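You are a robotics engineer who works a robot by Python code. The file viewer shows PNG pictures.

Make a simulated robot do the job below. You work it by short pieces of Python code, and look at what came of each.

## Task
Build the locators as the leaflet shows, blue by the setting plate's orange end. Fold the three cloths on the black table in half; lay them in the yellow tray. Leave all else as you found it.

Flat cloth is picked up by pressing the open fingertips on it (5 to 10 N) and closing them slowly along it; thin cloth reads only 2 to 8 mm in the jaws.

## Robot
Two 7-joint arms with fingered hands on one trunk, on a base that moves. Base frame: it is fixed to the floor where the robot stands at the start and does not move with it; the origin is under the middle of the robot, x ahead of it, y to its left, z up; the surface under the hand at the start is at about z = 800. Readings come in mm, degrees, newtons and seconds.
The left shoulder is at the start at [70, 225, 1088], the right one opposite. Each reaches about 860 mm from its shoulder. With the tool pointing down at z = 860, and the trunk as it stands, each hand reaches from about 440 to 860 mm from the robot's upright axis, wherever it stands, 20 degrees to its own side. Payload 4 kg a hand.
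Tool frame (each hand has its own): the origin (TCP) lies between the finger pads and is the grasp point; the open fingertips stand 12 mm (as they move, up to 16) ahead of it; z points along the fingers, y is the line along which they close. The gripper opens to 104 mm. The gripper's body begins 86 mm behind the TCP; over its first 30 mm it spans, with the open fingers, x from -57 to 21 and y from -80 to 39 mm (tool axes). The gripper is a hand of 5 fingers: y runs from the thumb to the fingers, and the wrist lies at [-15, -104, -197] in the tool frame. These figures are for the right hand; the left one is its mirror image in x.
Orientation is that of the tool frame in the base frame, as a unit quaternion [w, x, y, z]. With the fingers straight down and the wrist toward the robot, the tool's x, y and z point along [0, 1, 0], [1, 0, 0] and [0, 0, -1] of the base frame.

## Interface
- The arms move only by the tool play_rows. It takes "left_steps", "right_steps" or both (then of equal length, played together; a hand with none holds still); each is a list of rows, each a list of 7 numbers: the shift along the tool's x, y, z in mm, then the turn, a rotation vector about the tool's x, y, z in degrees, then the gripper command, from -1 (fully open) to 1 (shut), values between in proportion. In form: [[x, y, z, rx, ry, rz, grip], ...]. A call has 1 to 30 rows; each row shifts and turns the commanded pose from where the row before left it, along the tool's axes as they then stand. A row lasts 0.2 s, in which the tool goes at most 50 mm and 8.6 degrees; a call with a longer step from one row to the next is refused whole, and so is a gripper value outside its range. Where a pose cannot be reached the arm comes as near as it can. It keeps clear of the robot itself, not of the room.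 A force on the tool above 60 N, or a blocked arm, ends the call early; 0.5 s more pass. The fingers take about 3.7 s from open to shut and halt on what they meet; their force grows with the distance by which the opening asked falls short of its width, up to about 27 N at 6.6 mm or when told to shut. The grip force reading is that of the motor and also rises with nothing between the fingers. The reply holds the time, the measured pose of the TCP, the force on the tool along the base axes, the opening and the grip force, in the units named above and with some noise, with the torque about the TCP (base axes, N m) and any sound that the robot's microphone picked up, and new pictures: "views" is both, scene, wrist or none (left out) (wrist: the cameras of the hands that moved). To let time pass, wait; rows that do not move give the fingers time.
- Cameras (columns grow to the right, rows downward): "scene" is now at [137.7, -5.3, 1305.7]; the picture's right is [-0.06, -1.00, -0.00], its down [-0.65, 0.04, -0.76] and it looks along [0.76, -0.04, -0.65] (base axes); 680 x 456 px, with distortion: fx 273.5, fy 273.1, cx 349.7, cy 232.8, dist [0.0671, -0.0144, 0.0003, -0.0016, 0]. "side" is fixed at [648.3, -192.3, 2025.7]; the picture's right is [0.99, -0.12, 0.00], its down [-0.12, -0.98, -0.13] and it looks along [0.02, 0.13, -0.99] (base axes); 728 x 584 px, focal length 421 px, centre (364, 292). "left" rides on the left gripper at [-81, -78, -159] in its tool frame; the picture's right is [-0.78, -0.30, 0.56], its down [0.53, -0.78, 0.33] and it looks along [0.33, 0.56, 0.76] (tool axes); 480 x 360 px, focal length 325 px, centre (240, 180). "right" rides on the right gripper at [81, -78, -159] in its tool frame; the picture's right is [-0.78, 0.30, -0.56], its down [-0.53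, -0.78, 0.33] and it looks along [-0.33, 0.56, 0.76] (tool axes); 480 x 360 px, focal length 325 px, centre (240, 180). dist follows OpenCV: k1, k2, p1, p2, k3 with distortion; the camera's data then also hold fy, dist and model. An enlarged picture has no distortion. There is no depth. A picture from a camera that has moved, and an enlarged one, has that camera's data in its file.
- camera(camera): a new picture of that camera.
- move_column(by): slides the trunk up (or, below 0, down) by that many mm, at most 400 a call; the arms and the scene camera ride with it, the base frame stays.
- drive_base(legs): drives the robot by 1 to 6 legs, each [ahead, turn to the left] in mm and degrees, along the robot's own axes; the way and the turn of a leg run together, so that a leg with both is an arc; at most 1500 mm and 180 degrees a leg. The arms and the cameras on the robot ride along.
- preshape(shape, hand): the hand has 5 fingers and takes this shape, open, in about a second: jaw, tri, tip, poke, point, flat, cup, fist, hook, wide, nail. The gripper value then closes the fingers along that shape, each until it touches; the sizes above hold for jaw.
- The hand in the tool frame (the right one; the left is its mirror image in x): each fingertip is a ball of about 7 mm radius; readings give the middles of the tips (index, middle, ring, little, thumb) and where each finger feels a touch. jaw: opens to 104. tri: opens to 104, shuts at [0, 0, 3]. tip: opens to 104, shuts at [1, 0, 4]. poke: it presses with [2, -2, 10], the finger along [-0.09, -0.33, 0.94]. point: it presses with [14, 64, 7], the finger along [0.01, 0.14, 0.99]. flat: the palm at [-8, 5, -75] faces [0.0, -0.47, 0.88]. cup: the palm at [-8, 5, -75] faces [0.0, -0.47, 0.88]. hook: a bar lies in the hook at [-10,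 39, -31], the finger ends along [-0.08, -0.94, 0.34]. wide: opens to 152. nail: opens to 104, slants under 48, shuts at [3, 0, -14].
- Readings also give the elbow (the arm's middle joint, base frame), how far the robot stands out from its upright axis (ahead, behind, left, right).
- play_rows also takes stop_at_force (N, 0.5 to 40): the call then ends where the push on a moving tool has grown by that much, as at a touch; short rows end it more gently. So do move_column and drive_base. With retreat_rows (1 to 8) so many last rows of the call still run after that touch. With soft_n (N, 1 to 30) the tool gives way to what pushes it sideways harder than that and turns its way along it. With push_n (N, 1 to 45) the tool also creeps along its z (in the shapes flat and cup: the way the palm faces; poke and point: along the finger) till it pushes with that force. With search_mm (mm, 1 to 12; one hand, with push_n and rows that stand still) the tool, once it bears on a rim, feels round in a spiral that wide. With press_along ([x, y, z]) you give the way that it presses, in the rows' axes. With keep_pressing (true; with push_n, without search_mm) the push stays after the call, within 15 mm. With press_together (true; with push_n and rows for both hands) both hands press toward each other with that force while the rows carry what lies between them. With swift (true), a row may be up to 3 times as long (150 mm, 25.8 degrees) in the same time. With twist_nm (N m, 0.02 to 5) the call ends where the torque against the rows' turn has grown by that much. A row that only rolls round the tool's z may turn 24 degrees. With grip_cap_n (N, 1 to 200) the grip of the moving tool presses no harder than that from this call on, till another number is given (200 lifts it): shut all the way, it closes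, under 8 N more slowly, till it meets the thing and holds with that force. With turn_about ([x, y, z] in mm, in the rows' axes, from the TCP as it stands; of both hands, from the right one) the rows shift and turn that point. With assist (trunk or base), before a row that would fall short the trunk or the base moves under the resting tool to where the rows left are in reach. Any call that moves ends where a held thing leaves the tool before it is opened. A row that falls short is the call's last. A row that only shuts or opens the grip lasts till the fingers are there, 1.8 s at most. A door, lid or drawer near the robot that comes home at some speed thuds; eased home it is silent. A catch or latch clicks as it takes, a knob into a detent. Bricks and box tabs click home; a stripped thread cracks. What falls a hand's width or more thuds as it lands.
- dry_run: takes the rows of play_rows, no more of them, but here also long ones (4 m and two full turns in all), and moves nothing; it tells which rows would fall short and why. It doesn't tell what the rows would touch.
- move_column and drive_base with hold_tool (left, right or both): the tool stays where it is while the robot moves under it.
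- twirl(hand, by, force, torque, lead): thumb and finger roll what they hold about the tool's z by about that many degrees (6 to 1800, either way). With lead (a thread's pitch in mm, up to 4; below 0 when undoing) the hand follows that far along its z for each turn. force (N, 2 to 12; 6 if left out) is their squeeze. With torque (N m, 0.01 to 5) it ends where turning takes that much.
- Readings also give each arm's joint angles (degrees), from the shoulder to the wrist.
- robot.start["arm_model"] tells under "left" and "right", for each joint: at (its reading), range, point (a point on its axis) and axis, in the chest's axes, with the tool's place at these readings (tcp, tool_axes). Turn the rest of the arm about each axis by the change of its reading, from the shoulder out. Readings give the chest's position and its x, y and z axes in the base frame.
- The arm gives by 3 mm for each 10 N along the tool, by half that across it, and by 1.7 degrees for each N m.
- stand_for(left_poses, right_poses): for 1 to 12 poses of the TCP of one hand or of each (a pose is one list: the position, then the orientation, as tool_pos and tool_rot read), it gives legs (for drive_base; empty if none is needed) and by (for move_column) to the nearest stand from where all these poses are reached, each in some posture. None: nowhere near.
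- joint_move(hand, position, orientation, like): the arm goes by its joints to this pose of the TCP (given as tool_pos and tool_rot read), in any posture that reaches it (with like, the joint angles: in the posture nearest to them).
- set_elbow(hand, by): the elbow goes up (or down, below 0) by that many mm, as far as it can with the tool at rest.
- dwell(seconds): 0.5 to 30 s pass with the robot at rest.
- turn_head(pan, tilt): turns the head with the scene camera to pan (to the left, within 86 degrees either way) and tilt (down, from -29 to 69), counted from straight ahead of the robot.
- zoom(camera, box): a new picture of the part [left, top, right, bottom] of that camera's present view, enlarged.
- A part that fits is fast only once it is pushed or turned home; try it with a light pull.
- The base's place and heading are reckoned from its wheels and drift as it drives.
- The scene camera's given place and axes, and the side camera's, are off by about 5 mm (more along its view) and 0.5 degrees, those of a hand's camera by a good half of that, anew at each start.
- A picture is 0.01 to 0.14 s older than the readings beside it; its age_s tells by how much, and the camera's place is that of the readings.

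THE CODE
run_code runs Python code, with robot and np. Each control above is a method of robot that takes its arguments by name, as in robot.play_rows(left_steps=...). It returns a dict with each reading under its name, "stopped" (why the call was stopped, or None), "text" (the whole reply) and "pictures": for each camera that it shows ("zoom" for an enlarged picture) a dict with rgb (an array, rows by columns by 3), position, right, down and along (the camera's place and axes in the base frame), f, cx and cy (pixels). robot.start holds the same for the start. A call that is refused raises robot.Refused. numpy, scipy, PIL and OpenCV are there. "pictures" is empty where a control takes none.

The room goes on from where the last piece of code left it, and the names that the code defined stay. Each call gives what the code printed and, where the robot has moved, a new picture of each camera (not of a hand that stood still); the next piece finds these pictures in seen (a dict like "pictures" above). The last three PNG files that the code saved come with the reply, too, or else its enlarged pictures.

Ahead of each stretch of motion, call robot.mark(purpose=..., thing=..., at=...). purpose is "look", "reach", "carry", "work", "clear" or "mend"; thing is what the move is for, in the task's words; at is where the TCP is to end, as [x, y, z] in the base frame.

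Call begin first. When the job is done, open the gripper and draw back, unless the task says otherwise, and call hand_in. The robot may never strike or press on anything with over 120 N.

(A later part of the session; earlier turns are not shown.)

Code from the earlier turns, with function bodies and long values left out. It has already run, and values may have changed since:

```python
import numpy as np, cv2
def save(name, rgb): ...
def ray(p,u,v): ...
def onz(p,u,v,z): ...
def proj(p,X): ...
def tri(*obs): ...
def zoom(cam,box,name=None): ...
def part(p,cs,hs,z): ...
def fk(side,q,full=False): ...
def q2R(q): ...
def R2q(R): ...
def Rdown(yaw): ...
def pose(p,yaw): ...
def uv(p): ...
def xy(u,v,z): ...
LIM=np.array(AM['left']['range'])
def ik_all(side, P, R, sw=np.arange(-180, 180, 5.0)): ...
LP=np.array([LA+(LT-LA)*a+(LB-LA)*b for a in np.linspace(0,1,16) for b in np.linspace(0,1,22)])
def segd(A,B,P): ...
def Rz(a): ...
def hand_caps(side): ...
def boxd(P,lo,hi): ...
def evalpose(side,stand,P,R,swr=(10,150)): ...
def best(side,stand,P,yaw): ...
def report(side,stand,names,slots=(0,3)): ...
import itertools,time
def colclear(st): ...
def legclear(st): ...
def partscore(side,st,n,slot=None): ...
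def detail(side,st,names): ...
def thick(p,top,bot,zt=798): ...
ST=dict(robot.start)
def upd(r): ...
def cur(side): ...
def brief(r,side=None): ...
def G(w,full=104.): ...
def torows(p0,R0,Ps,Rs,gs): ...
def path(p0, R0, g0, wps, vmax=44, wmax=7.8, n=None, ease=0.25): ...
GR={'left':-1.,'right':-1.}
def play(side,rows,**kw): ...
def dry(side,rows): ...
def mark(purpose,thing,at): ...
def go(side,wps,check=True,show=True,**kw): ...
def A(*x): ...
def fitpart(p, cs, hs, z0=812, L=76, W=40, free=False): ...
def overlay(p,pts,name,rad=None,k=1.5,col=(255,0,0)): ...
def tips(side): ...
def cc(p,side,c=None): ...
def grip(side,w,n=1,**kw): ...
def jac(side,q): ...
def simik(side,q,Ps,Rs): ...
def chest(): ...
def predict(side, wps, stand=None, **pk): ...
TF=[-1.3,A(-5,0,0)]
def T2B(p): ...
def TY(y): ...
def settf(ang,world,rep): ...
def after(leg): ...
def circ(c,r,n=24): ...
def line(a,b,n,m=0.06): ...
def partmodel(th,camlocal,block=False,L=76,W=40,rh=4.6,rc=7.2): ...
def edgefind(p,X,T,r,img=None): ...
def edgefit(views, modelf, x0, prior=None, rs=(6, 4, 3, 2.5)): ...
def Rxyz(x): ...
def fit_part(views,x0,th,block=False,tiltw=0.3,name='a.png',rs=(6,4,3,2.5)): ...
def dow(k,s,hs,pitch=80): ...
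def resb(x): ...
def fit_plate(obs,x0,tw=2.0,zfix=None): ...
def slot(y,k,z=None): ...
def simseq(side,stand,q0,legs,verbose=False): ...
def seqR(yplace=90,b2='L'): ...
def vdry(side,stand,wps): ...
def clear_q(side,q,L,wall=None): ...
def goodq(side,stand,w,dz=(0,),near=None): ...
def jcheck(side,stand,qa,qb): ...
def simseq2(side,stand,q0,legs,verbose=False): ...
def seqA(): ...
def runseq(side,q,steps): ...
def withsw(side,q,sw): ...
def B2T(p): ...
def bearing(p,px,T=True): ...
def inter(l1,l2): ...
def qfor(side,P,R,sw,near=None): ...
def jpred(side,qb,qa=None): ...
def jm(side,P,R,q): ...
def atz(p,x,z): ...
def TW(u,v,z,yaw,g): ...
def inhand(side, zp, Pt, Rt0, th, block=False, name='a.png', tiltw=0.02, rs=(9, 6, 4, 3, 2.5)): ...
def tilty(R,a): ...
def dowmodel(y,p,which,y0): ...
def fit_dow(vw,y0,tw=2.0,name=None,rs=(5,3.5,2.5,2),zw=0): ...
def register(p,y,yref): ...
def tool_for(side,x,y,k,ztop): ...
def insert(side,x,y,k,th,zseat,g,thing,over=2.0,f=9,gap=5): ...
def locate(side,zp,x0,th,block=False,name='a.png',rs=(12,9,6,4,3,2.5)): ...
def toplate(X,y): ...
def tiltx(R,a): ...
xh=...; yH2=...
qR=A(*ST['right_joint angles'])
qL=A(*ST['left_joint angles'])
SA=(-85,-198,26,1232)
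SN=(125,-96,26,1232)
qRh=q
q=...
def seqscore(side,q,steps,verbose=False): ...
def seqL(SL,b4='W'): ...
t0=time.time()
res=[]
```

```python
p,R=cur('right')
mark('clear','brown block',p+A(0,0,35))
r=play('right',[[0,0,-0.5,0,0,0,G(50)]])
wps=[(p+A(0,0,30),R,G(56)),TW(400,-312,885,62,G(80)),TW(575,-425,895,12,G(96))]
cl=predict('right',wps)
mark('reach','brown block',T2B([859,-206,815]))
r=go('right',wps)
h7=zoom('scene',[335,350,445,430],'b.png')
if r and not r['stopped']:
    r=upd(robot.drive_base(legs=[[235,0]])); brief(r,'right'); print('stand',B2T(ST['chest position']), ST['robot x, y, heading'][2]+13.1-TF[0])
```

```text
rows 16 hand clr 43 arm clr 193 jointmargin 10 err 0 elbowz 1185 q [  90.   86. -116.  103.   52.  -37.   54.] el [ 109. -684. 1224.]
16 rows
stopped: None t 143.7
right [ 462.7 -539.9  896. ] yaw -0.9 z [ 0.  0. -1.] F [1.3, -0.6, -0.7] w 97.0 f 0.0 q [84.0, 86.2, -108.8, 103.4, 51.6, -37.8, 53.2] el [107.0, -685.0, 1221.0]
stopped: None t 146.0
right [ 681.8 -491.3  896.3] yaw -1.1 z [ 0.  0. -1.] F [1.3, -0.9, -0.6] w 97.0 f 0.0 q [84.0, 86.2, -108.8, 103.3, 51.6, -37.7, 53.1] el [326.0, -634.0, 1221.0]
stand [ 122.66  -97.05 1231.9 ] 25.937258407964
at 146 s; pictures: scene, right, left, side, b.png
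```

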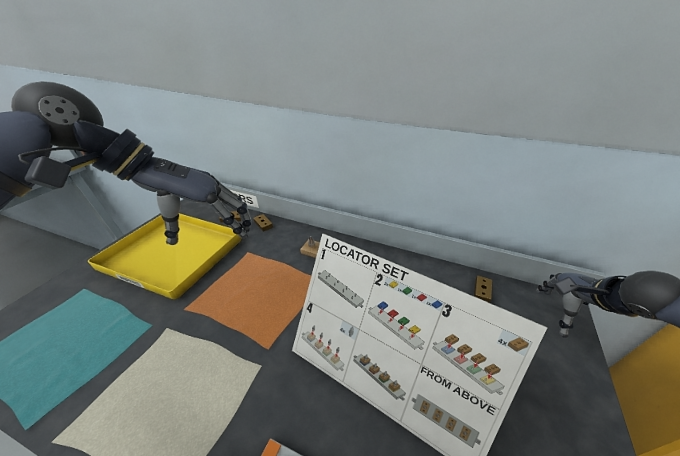

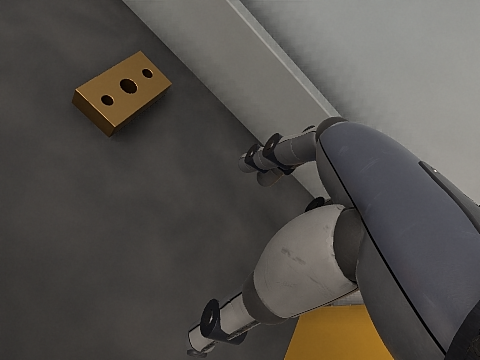

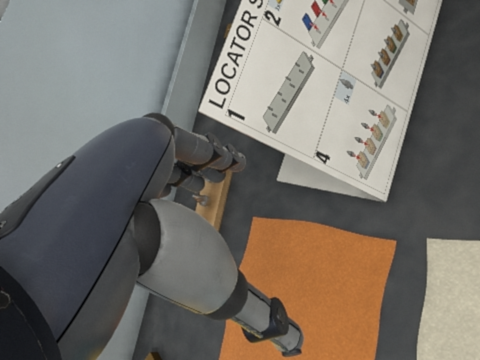

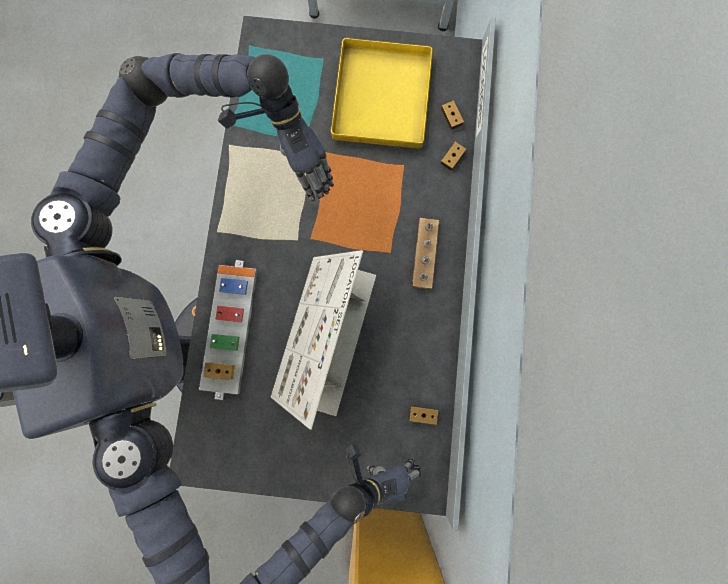

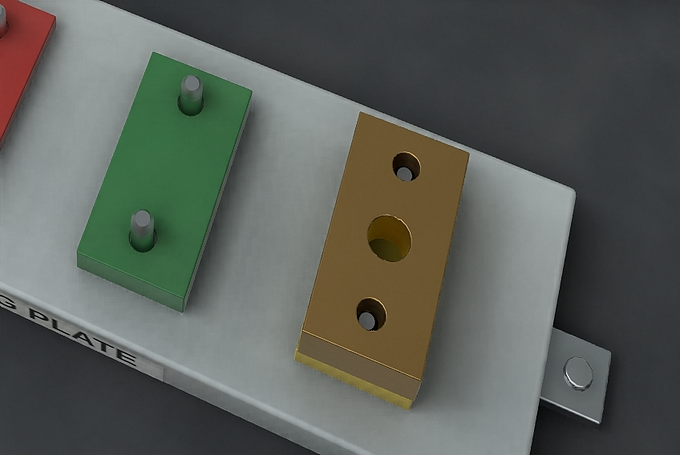

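```python
zy=zoom('right',[50,35,200,150]); c=cc(zy,'right')
def locate0(side,zp,guess,th,block=True,name='a.png'):
    # coarse start from colour blob near the guess, then edge fit
    return locate(side,zp,guess,th,block=block,name=name,rs=(20,14,9,6,4,3,2.5))
xb=locate0('right',zy,A(793.5,-390,819,-14.2),20)
Rb_=Rdown(xb[3]); Pb=A(xb[0],xb[1],814.5)
wps=[(Pb+A(0,0,50)-20*Rb_[:,0]-10*Rb_[:,1],Rb_,G(92)),(Pb+A(0,0,24),Rb_,G(90))]
cl=predict('right',wps,vmax=30); predict('right',wps+[(Pb,Rb_,0)])
if np.linalg.norm(xb[:2]-[793.5,-390])<15:
    r=go('right',wps,vmax=30)
    zy=zoom('right',[130,160,310,320]); xb=locate('right',zy,xb,20,block=True,name='b.png')
```

```text
fit [ 792.76 -388.43  818.35  -14.4     0.01   -0.6     4.73   19.71] (0.012551605541688176, 169, 171) -> [ 791.84 -388.53  819.5 ]
rows 7 hand clr 82 arm clr 82 jointmargin 38 err 0 elbowz 1183 q [  78.   55. -107.   80.   45.  -46.   79.] el [ 463. -534. 1183.]
rows 6 hand clr 86 arm clr 77 jointmargin 38 err 0 elbowz 1172 q [  75.   54. -108.   77.   43.  -44.   81.] el [ 467. -527. 1172.]
7 rows
stopped: None t 147.9
right [ 792.3 -388.3  837.3] yaw -14.1 z [-0. -0. -1.] F [1.1, -0.4, 0.2] w 91.3 f 0.1 q [76.9, 55.5, -106.3, 80.1, 45.2, -46.3, 78.5] el [463.0, -534.0, 1181.0]
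fit [ 791.52 -388.94  819.05  -14.35    0.11   -0.15    4.71   19.28] (0.014708085633480361, 166, 170) -> [ 791.38 -388.69  819.5 ]
at 148 s; pictures: scene, right, side, a.png, b.png
```

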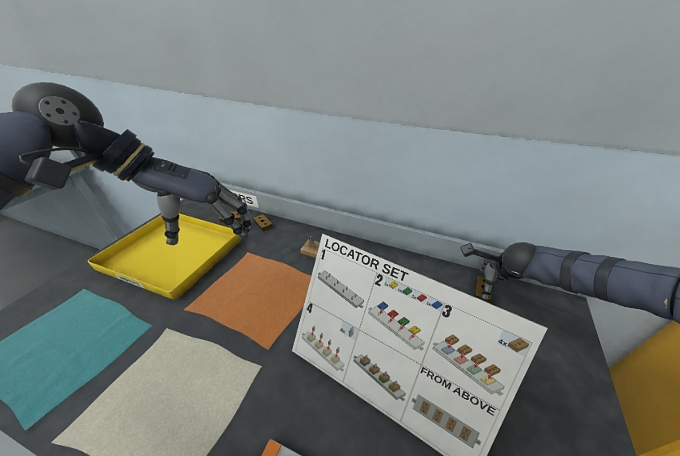

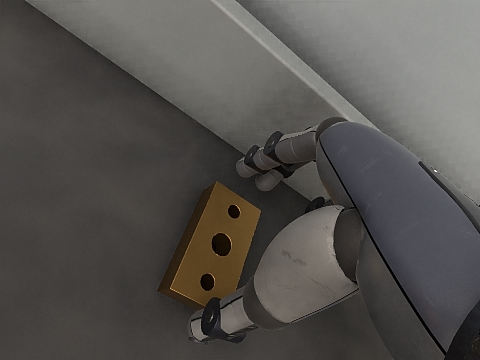

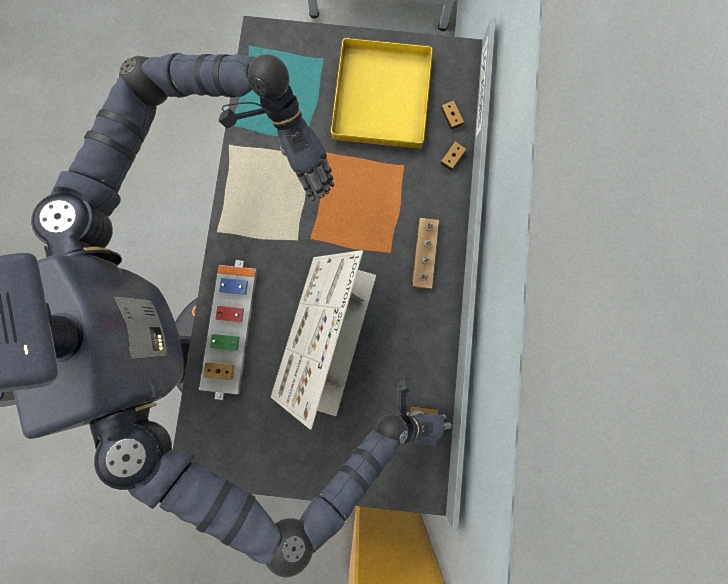

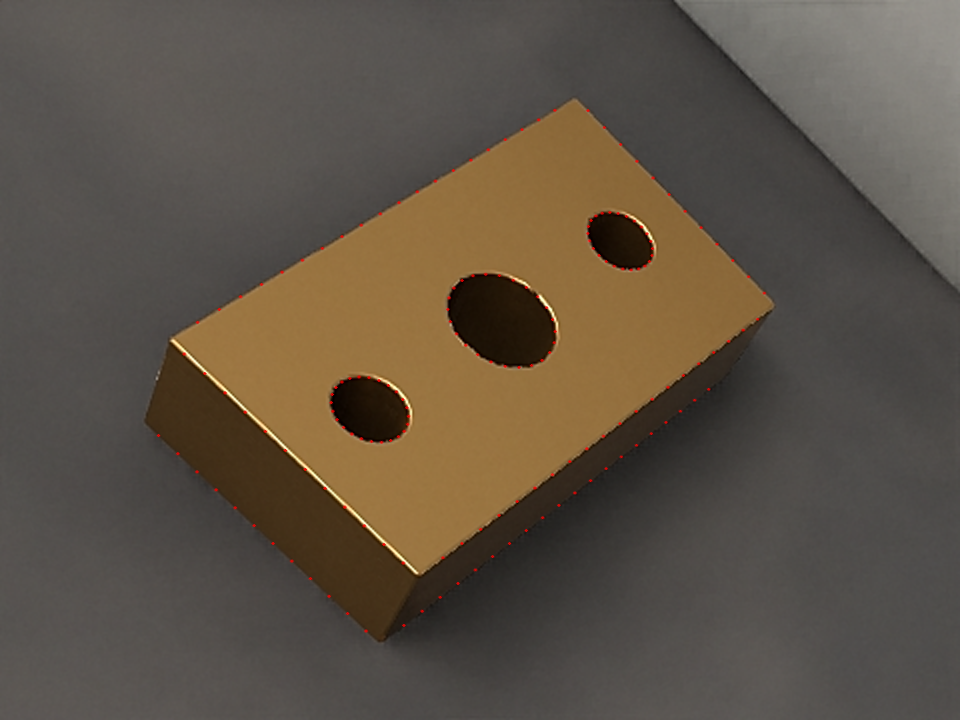

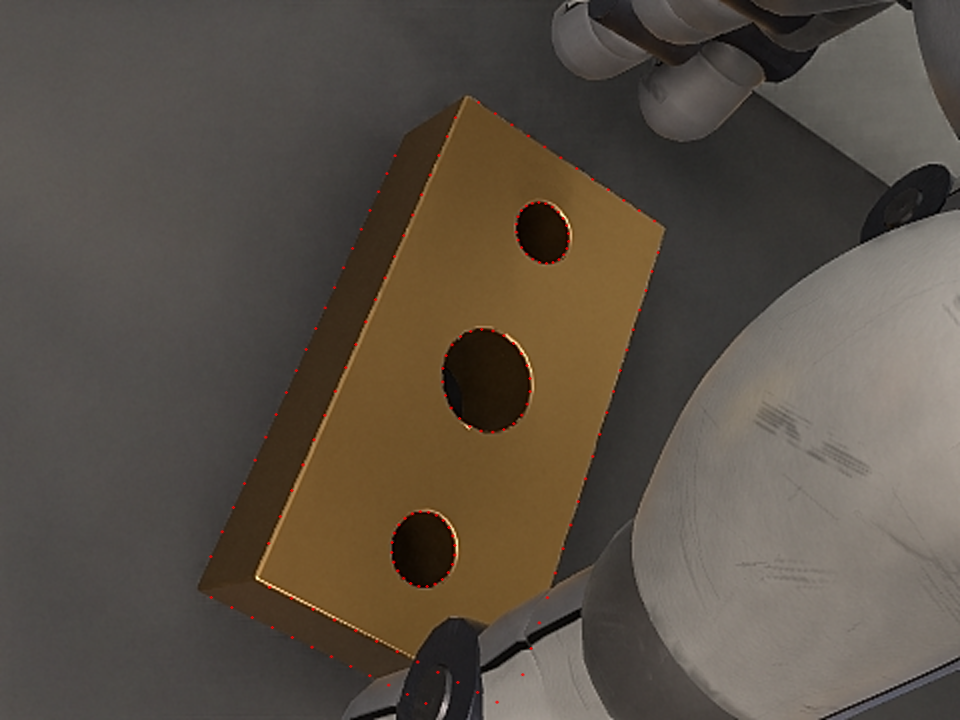

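```python
Rb_=Rdown(xb[3]); Pb=A(xb[0],xb[1],814.5)
r=go('right',[(Pb,Rb_,G(86))],vmax=9)
r=grip('right',65,2); brief(r,'right'); print(r.get('right_touch'))
g=G(65); p,R=cur('right')
wps=[(p+A(0,0,25),R,g),TW(820,-235,950,0,g),TW(745,-265,1095,20,g)]
cl=predict('right',wps,vmax=40)
if ST['right_finger_force']>10:
    mark('carry','brown block',T2B([283,-64,870]))
    r=go('right',wps,vmax=40); print(r.get('right_touch'))
    h1=zoom('right',[150,140,330,320]); xh=inhand('right',h1,A(0,1,-4),0,19.3,block=True)
```

```text
4 rows
stopped: None t 149.2
right [ 792.  -389.   815.1] yaw -14.7 z [ 0.  0. -1.] F [1.8, -0.6, 0.1] w 85.1 f 0.3 q [73.9, 54.1, -105.9, 77.7, 42.4, -44.4, 81.4] el [465.0, -529.0, 1169.0]
stopped: None t 150.7
right [ 792.  -388.9  814.7] yaw -14.7 z [ 0.  0. -1.] F [1.9, -0.3, 0.1] w 67.1 f 14.7 q [73.9, 54.1, -105.9, 77.6, 42.6, -44.4, 81.3] el [465.0, -529.0, 1169.0]
[[9.0, 38.1, 3.7], [-9.2, 38.2, 4.0], None, None, [0.7, -38.1, 2.8]]
rows 9 hand clr 102 arm clr 81 jointmargin 29 err 0 elbowz 1179 q [105.  87. -94. 115.  74. -69.  36.] el [ 320. -636. 1240.]
9 rows
stopped: None t 153.0
right [ 663.8 -422.5 1095.2] yaw 7.0 z [ 0.01 -0.   -1.  ] F [0.5, -0.7, -4.9] w 68.4 f 14.9 q [100.3, 87.8, -89.2, 116.1, 73.5, -69.0, 36.7] el [318.0, -637.0, 1238.0]
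[[9.3, 36.7, 3.9], [-9.1, 37.9, 4.1], None, None, [1.3, -39.1, 3.0]]
inhand [ 0.69 -0.75 -4.09] normal [-0.02  0.01 -1.  ] axis [0.01 1.   0.01] [ 662.94 -421.89 1099.28    7.24    0.64   -0.12    4.76   18.71] (0.041716181595100585, 159, 164)
at 153 s; pictures: scene, right, side, a.png
```

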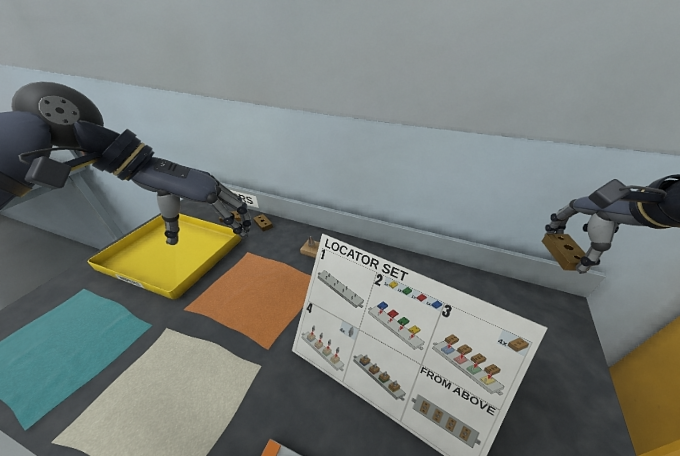

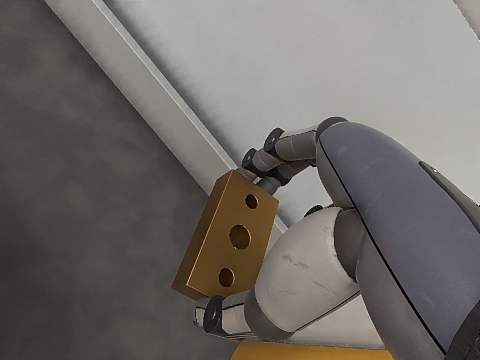

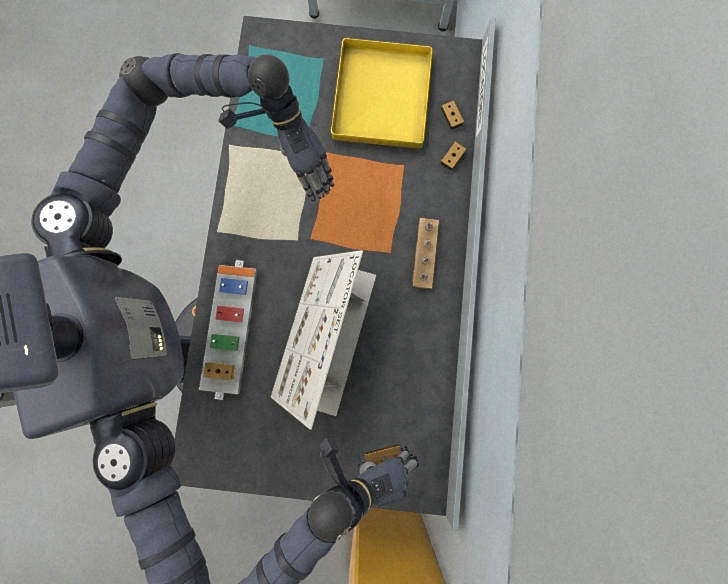

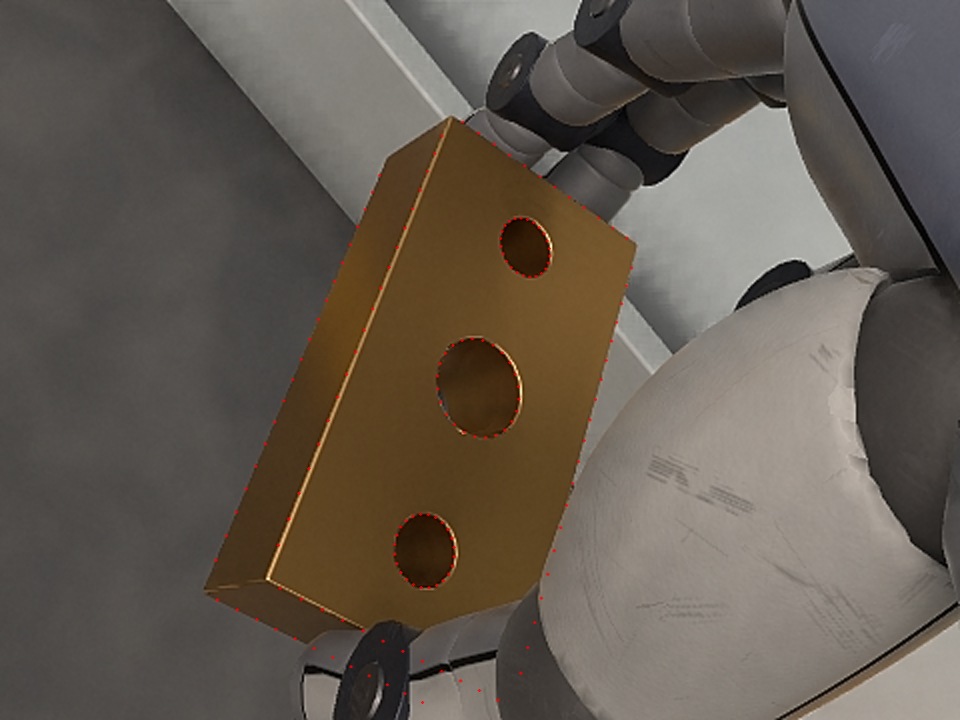

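```python
def route(st,legs):
    u,v,h=st[:3]
    for d,a in legs:
        ar=np.radians(a); ch=d if abs(ar)<1e-6 else 2*d/ar*np.sin(ar/2)
        u+=ch*np.cos(np.radians(h+a/2)); v+=ch*np.sin(np.radians(h+a/2)); h+=a; print(round(u),round(v),round(h,1),'col',round(colclear((u,v,h,0))))
legs=[[-152,-114],[-495,0],[0,38]]
route((123,-97,26),legs)
r=upd(robot.drive_base(legs=legs)); brief(r); print('stand',B2T(ST['chest position']), ST['robot x, y, heading'][2]+13.1-TF[0], r.get('right_touch'))
```

```text
13 -31 -88 col 68
-4 464 -88 col 85
-4 464 -50 col 156
stopped: None t 162.5
left [ 536.6   78.1 1133.1] yaw -143.7 z [ 0.  0. -1.] F [-0.9, -2.8, -2.4] w 98.1 f 0.0 q [84.0, 54.0, -64.0, 92.0, 112.0, -83.7, -41.1] el [657.0, 417.0, 1219.0]
right [ -50.  -182.6 1094.9] yaw -68.4 z [-0. -0. -1.] F [-0.7, -1.0, -5.4] w 68.6 f 14.8 q [100.1, 87.6, -89.0, 115.8, 73.7, -69.3, 36.5] el [-343.0, 97.0, 1238.0]
stand [   2.07  451.58 1232.  ] -49.562741592036005 [[9.2, 38.6, 4.3], [-9.1, 37.8, 4.1], None, None, [0.6, -38.2, 3.6]]
at 163 s; pictures: scene, right, left, side
```

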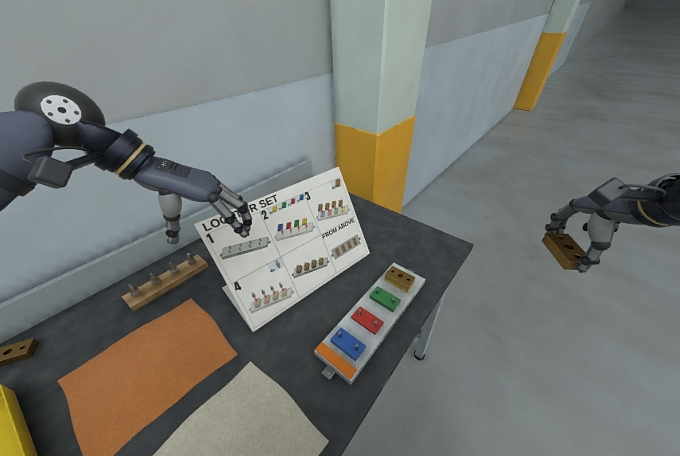

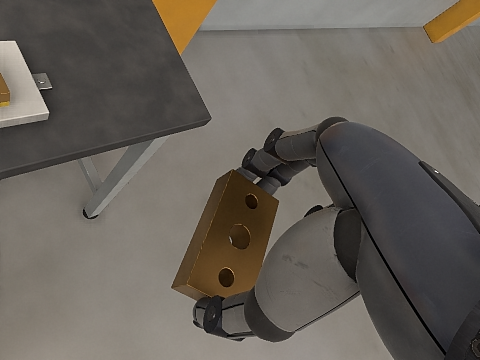

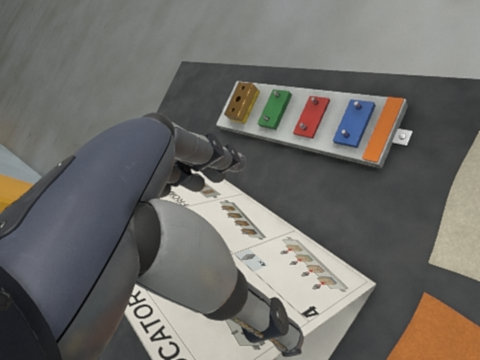

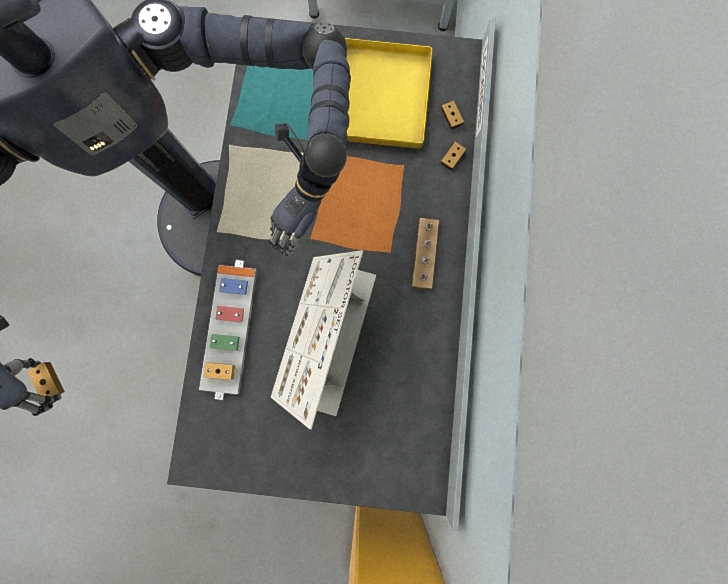

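```python
ps2=zoom('scene',[310,255,440,385],'a.png'); pl2=zoom('left',[215,70,415,175],'b.png')
yS_,q=fit_dow([(ps2,[(k,s) for k in range(3) for s in (1,-1)])],A(270.9,-82.5,819,-12.9,0,0),name='c.png',rs=(0.5,)); 
```

```text
at 163 s; pictures: a.png, b.png, c.png
```

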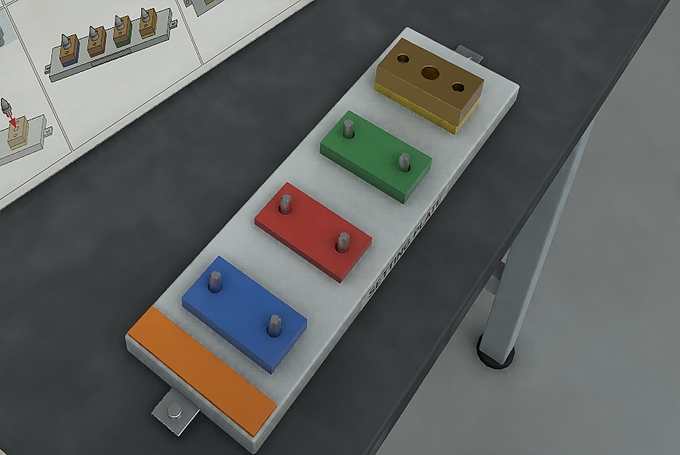

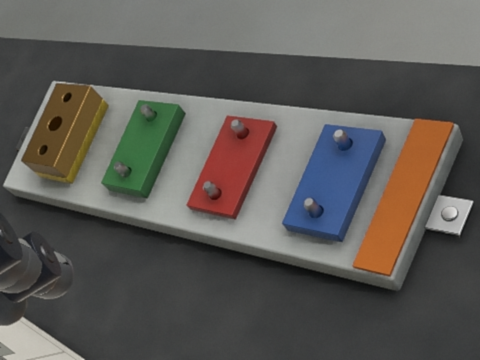

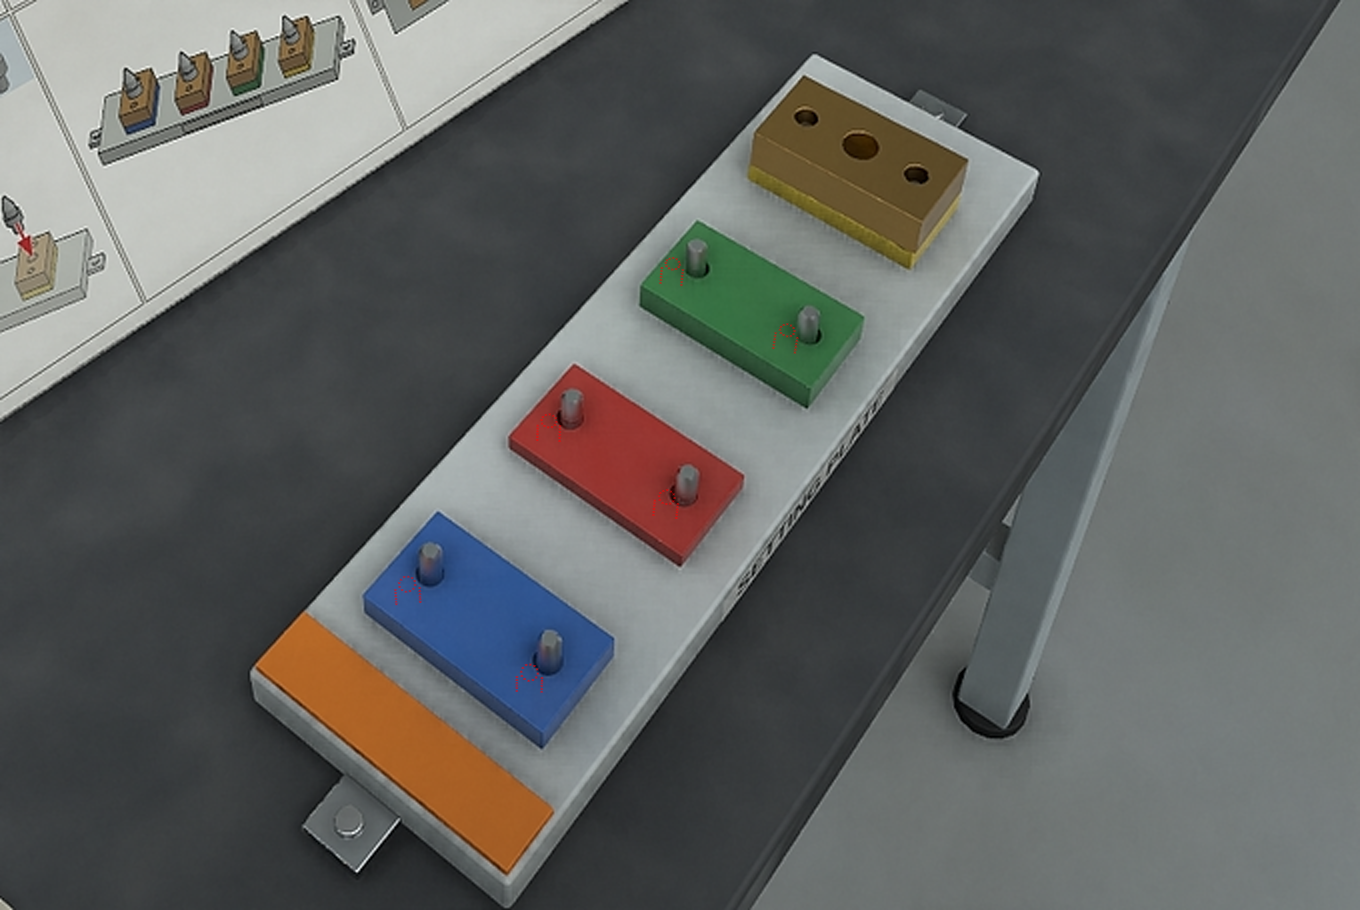

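```python
PL=cc(pl2,'left')
yS,e=fit_plate([(ps2,0,1,215,275),(ps2,0,-1,276,319),(ps2,1,1,286,198),(ps2,1,-1,344,236),(ps2,2,1,348,123),(ps2,2,-1,404,157)],[270,-95,820,-13]); print(yS,e)
yS,q=fit_dow([(ps2,[(k,s) for k in range(3) for s in (1,-1)])],yS,name='a.png',rs=(3,2.5,2)); print(yS,q)
yL,e=fit_plate([(PL,0,1,308,201),(PL,0,-1,338,133),(PL,1,1,207,185),(PL,1,-1,235,123),(PL,2,1,118,167),(PL,2,-1,144,108)],yS,zfix=820); print(yL,e)
yL,q=fit_dow([(PL,[(k,s) for k in range(3) for s in (1,-1)])],yL,name='b.png',rs=(3,2.5,2),zw=2); print(yL,q)
yP=yL.copy(); yP[4:]=0; yP[2]=820
settf(yP[3]+13.1,xy(283,-24,0),(yP[0],yP[1],0)); print(TF,'stand',B2T(ST['chest position']), ST['robot x, y, heading'][2]+13.1-TF[0])
st=tuple(B2T(ST['chest position'])[:2])+(ST['robot x, y, heading'][2]+13.1-TF[0],)
for zc in (1130,1160,1190):
    print(zc); seqscore('left',A(*ST['left_joint angles']),seqL(st+(zc,)),True)
```

```text
[267.22 -97.68 813.34 -14.12   0.29  -0.05] 0.8627952232816085
[266.66 -95.89 816.56 -14.17   0.54   0.03] (0.24326303194595703, 139, 147)
[271.95 -94.71 819.64 -14.72   0.5    0.05] 1.3702802766881064
[271.53 -95.21 820.02 -14.76   0.09  -0.02] (0.23249152067894882, 136, 147)
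[np.float64(-1.6602874073123992), array([3.99, 0.1 , 0.  ])] stand [ -19.07  452.37 1232.  ] -47.739712592687596
1130
to b3    27 [ 58. 172. 261.  33.  49.  -0.] [ 67.  80. -87.  49.  67. -49.  61.]
b3       27 [ 57. 173. 175.  13.  58.  -0.] [ 75.  19. -88.  97.  51. -60.  43.]
to b4    25 [ 58. 186. 175.  14.  42.  -0.] [ 67.  71. -81.  36. 112. -42. -26.]
b4       25 [ 56. 195. 165.  14.  46.  -0.] [ 75.  30. -90. 115.  48. -63.  50.]
to p1    21 [ 71. 167. 163.  13.  49.  -0.] [ 75.  58. -83.  59.  64. -49.  39.]
p1       27 [ 72. 167. 169.  11.  52.  -0.] [ 80. -10. -84.  46.  67. -52.  17.]
to p4    31 [ 30.  52. 168.   6.  47.  -0.] [ 79.  28. -80.  21.  69. -47.  22.]
p4       25 [ 27.  54. 165.  12.  53.  -0.] [ 77.  30. -89. 116.  50. -64.  50.]
1160
to b3    27 [ 67. 192. 261.  30.  45.  -0.] [ 63.  77. -88.  45.  69. -45.  62.]
b3       27 [ 57. 180. 175.  14.  54.  -0.] [ 72.  18. -89.  96.  48. -58.  43.]
to b4    25 [ 58. 192. 175.  14.  40.  -0.] [ 63.  67. -80.  31. 117. -40. -31.]
b4       25 [ 56. 201. 165.  15.  42.  -0.] [ 72.  30. -92. 113.  44. -60.  51.]
to p1    21 [ 71. 167. 163.  13.  45.  -0.] [ 72.  57. -85.  57.  64. -45.  40.]
p1       27 [ 72. 167. 169.  12.  50.  -0.] [ 77. -11. -86.  44.  67. -50.  16.]
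to p4    31 [ 30.  47. 168.  -7.  42.  -1.] [ 77.  21. -79.   8.  74. -42.  13.]
p4       25 [ 27.  53. 165.  10.  49.  -0.] [ 76.  30. -93. 115.  46. -60.  52.]
1190
to b3    26 [ 82. 217. 261.  26.  41.  -0.] [ 59.  74. -89.  41.  71. -41.  62.]
b3       27 [ 57. 188. 175.  15.  49.  -0.] [ 69.  18. -91.  93.  45. -55.  43.]
to b4    25 [ 58. 200. 175.   7.  38.  -0.] [ 60.  62. -79.  22. 123. -39. -38.]
b4       25 [ 56. 207. 165.  16.  39.  -0.] [ 70.  29. -95. 111.  40. -57.  52.]
to p1    21 [ 71. 167. 163.  14.  41.  -0.] [ 71.  55. -88.  54.  65. -41.  40.]
p1       27 [ 72. 167. 169.  11.  46.  -0.] [ 75. -12. -88.  40.  67. -46.  15.]
to p4    31 [  30.   43.  168.  -11.  -72. -501.] [ 169.  120.  146.  108. -163.   72.  135.]
p4       54 [  25.   48.   87.    1. -114. -721.] [134. -22. 146. 143. 159.  58.  33.]
at 163 s; pictures: a.png, b.png
```

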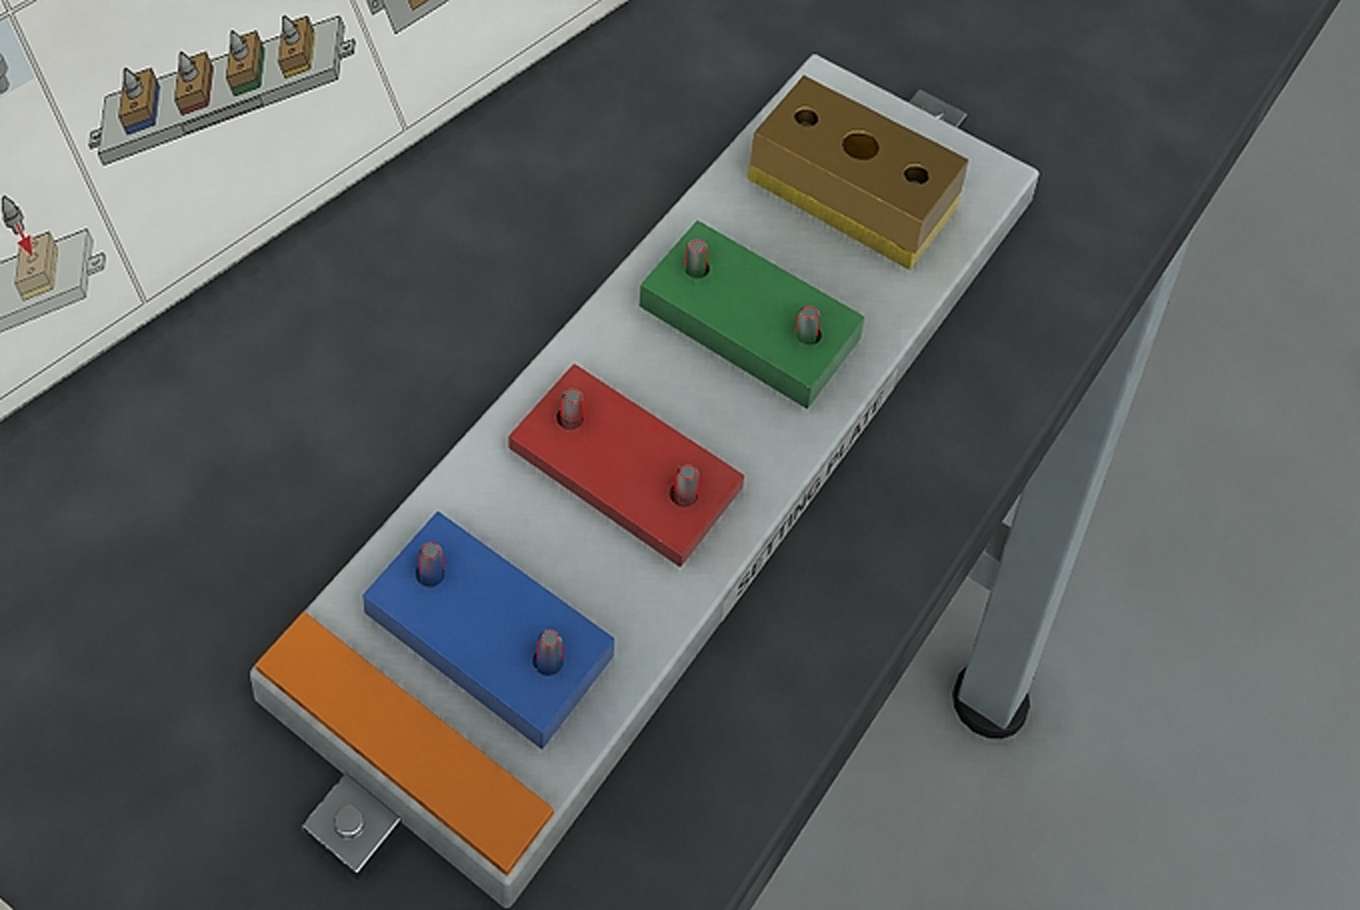

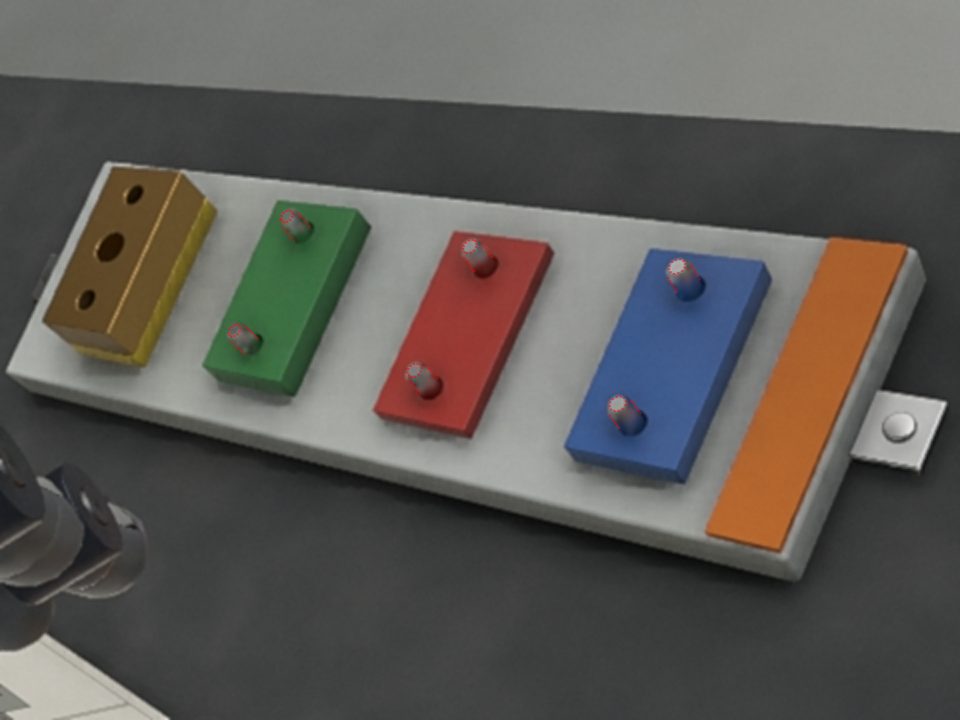

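```python
def go2(wl,wr,**kw):
    pk={k:kw.pop(k) for k in ('vmax','wmax','ease') if k in kw}
    n=max(len(path(*cur('left'),GR['left'],wl,**pk)[0]),len(path(*cur('right'),GR['right'],wr,**pk)[0]),kw.pop('nmin',1))
    L=path(*cur('left'),GR['left'],wl,n=n,**pk)[0]; R_=path(*cur('right'),GR['right'],wr,n=n,**pk)[0]
    if n<=30:
        t=robot.dry_run(left_steps=L,right_steps=R_)['text']
        if not t.startswith('every row'): print('DRY',t); return None
    else:
        for s_,rw in (('left',L),('right',R_)):
            t=dry(s_,rw)
            if not t.startswith('every row'): print('DRY',t); return None
    for i in range(0,n,30):
        r=upd(robot.play_rows(left_steps=L[i:i+30],right_steps=R_[i:i+30],**kw))
        if r['stopped']: break
    GR['left']=L[-1][6];GR['right']=R_[-1][6]; print(n,'rows'); brief(r); return r
S_=slot(yP,2); Rt=Rdown(yP[3]); Pt=A(S_[0],S_[1],873)
mark('carry','brown block',Pt)
r=upd(robot.move_column(by=-115)); brief(r)
g=G(65)
wr=[TW(170,-95,930,-12,g),(Pt+A(0,0,16)-15*Rt[:,1],Rt,g),(Pt,Rt,g)]
wl=[TW(600,370,1030,-60,-1),TW(760,560,970,-5,-1),TW(845,660,885,29,-1)]
c1=predict('right',wr); c2=predict('left',wl)
if min(c1[:,:2].min(),c2[:,:2].min())>30:
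    r=go2(wl,wr)
    h1=zoom('right',[150,140,330,320]); xh=inhand('right',h1,A(0.7,-0.7,-4),0,19.3,block=True)
```

```text
stopped: None t 164.5
left [ 537.1   78.9 1018.7] yaw -143.7 z [ 0. -0. -1.] F [-1.4, -5.2, -0.5] w 98.1 f 0.2 q [84.0, 54.1, -63.9, 92.1, 112.0, -83.7, -41.1] el [657.0, 417.0, 1105.0]
right [ -49.9 -181.9  980.8] yaw -68.4 z [-0. -0. -1.] F [0.1, -1.6, -5.4] w 68.6 f 15.0 q [99.4, 87.6, -88.4, 115.8, 73.7, -69.3, 36.4] el [-343.0, 98.0, 1124.0]
rows 10 hand clr 113 arm clr 317 jointmargin 26 err 0 elbowz 1102 q [ 87.  44. -94.  95.  84. -47.   5.] el [-142.  -43. 1102.]
rows 22 hand clr 63 arm clr 156 jointmargin 32 err 0 elbowz 1106 q [ 73.  87. -78.  67.  58. -66.  65.] el [ 642.  604. 1111.]
22 rows
stopped: None t 169.5
left [989.5 422.8 885.3] yaw 14.2 z [-0.  0. -1.] F [-2.4, -3.3, -1.1] w 102.7 f 0.1 q [70.2, 87.0, -75.2, 66.5, 58.0, -66.4, 64.5] el [642.0, 603.0, 1109.0]
right [ 261.6 -133.5  872.5] yaw -15.0 z [ 0.  0. -1.] F [-0.4, -1.5, -3.6] w 68.6 f 14.8 q [86.8, 44.1, -93.7, 95.7, 83.8, -47.4, 5.7] el [-143.0, -43.0, 1102.0]
inhand [-0.4  -0.14 -2.83] normal [-0.02 -0.01 -1.  ] axis [ 0.01  1.   -0.01] [ 261.35 -133.86  875.33  -14.27    1.18   -0.7     4.76   19.76] (0.25149430444054716, 151, 169)
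at 170 s; pictures: scene, right, left, side, a.png
```

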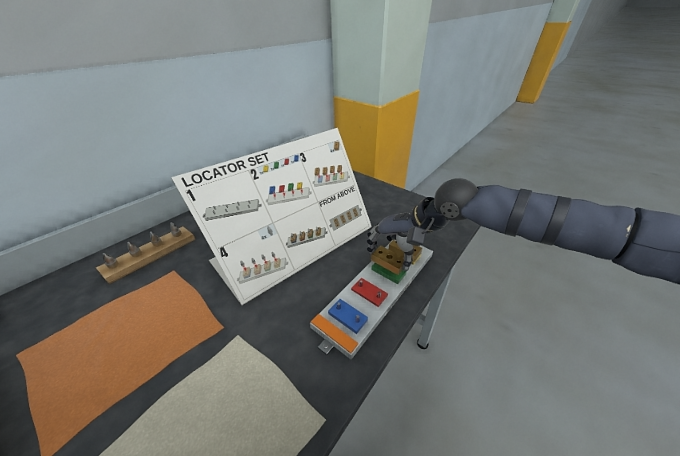

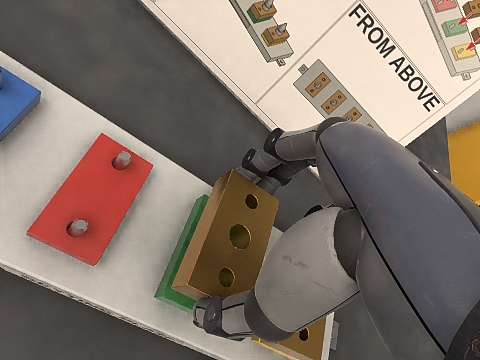

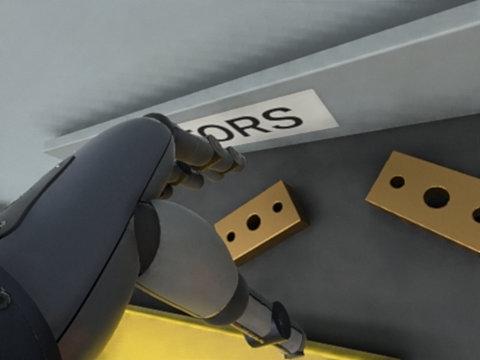

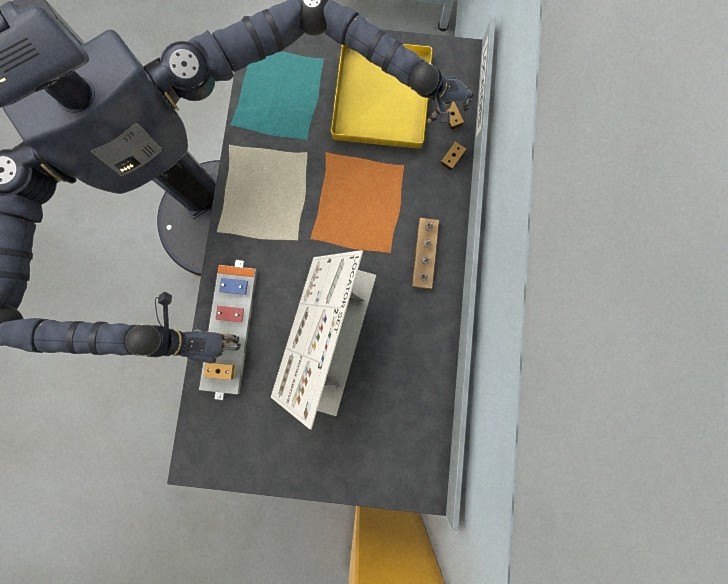

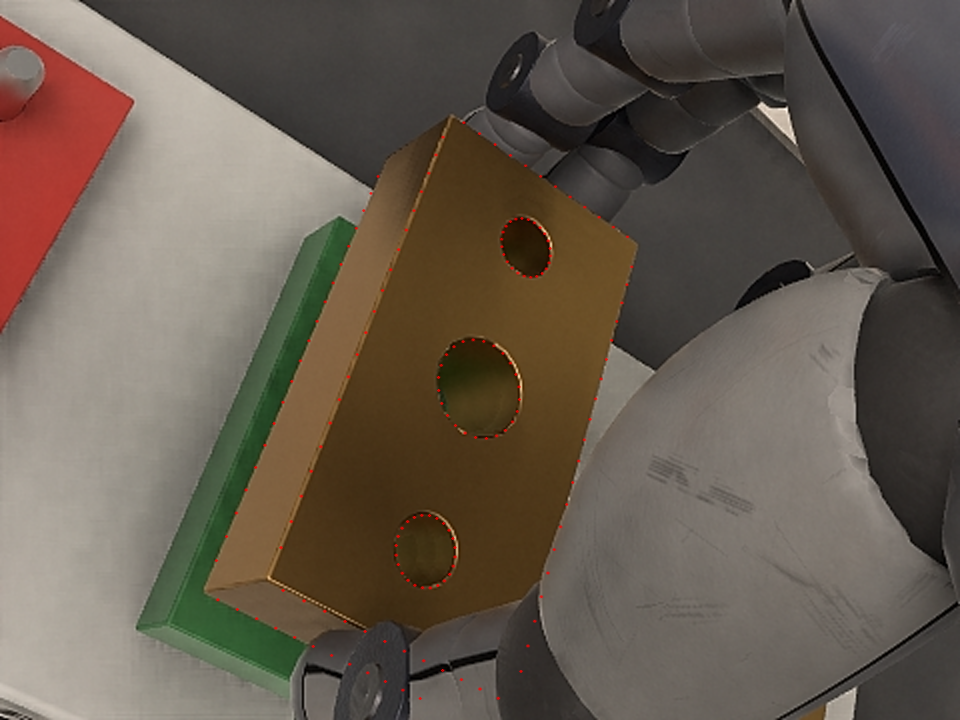

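```python
xh=inhand('right',h1,A(0.69,-0.75,-4.09),0.2,18.9,block=True,rs=(3,2.5,2),name=None)
h2=zoom('right',[0,60,200,250]); H2=cc(h2,'right')
yH,q=fit_dow([(H2,[(1,1),(1,-1)])],yP,name='a.png',rs=(12,8,5,3,2.5,2),zw=2,tw=4); print(yH,q,slot(yH,2))
ps3=zoom('scene',[315,225,435,345]); y0=yS.copy()
yS3,q=fit_dow([(ps3,[(k,s) for k in range(2) for s in (1,-1)])],y0,name='b.png',rs=(12,8,5,3,2.5,2)); print(yS3,q)
H7=register(ps3,yS3,yH); xj,q=fit_part([H7,cc(h1,'right')],xh,19,block=True,tiltw=0.1,name='c.png',rs=(4,3,2.5,2)); print(xj,q)
```

```text
inhand [ 0.07 -0.38 -3.51] normal [-0.01 -0.   -1.  ] axis [ 0.01  1.   -0.  ] [ 261.25 -133.34  876.01  -14.67    0.8    -0.1     4.77   19.31] (0.22064154751112802, 151, 166)
[270.28 -98.26 819.96 -14.53   0.01  -0.01] (0.2337274710466607, 48, 51) [ 260.24 -136.98  847.96]
[266.89 -96.84 817.01 -14.31   0.05   0.36] (0.09554947632398786, 97, 99)
[ 261.03 -133.19  876.72  -14.74    2.34    0.07    4.69   19.03] (0.2365728289223494, 314, 332)
at 170 s; pictures: a.png, b.png, c.png
```

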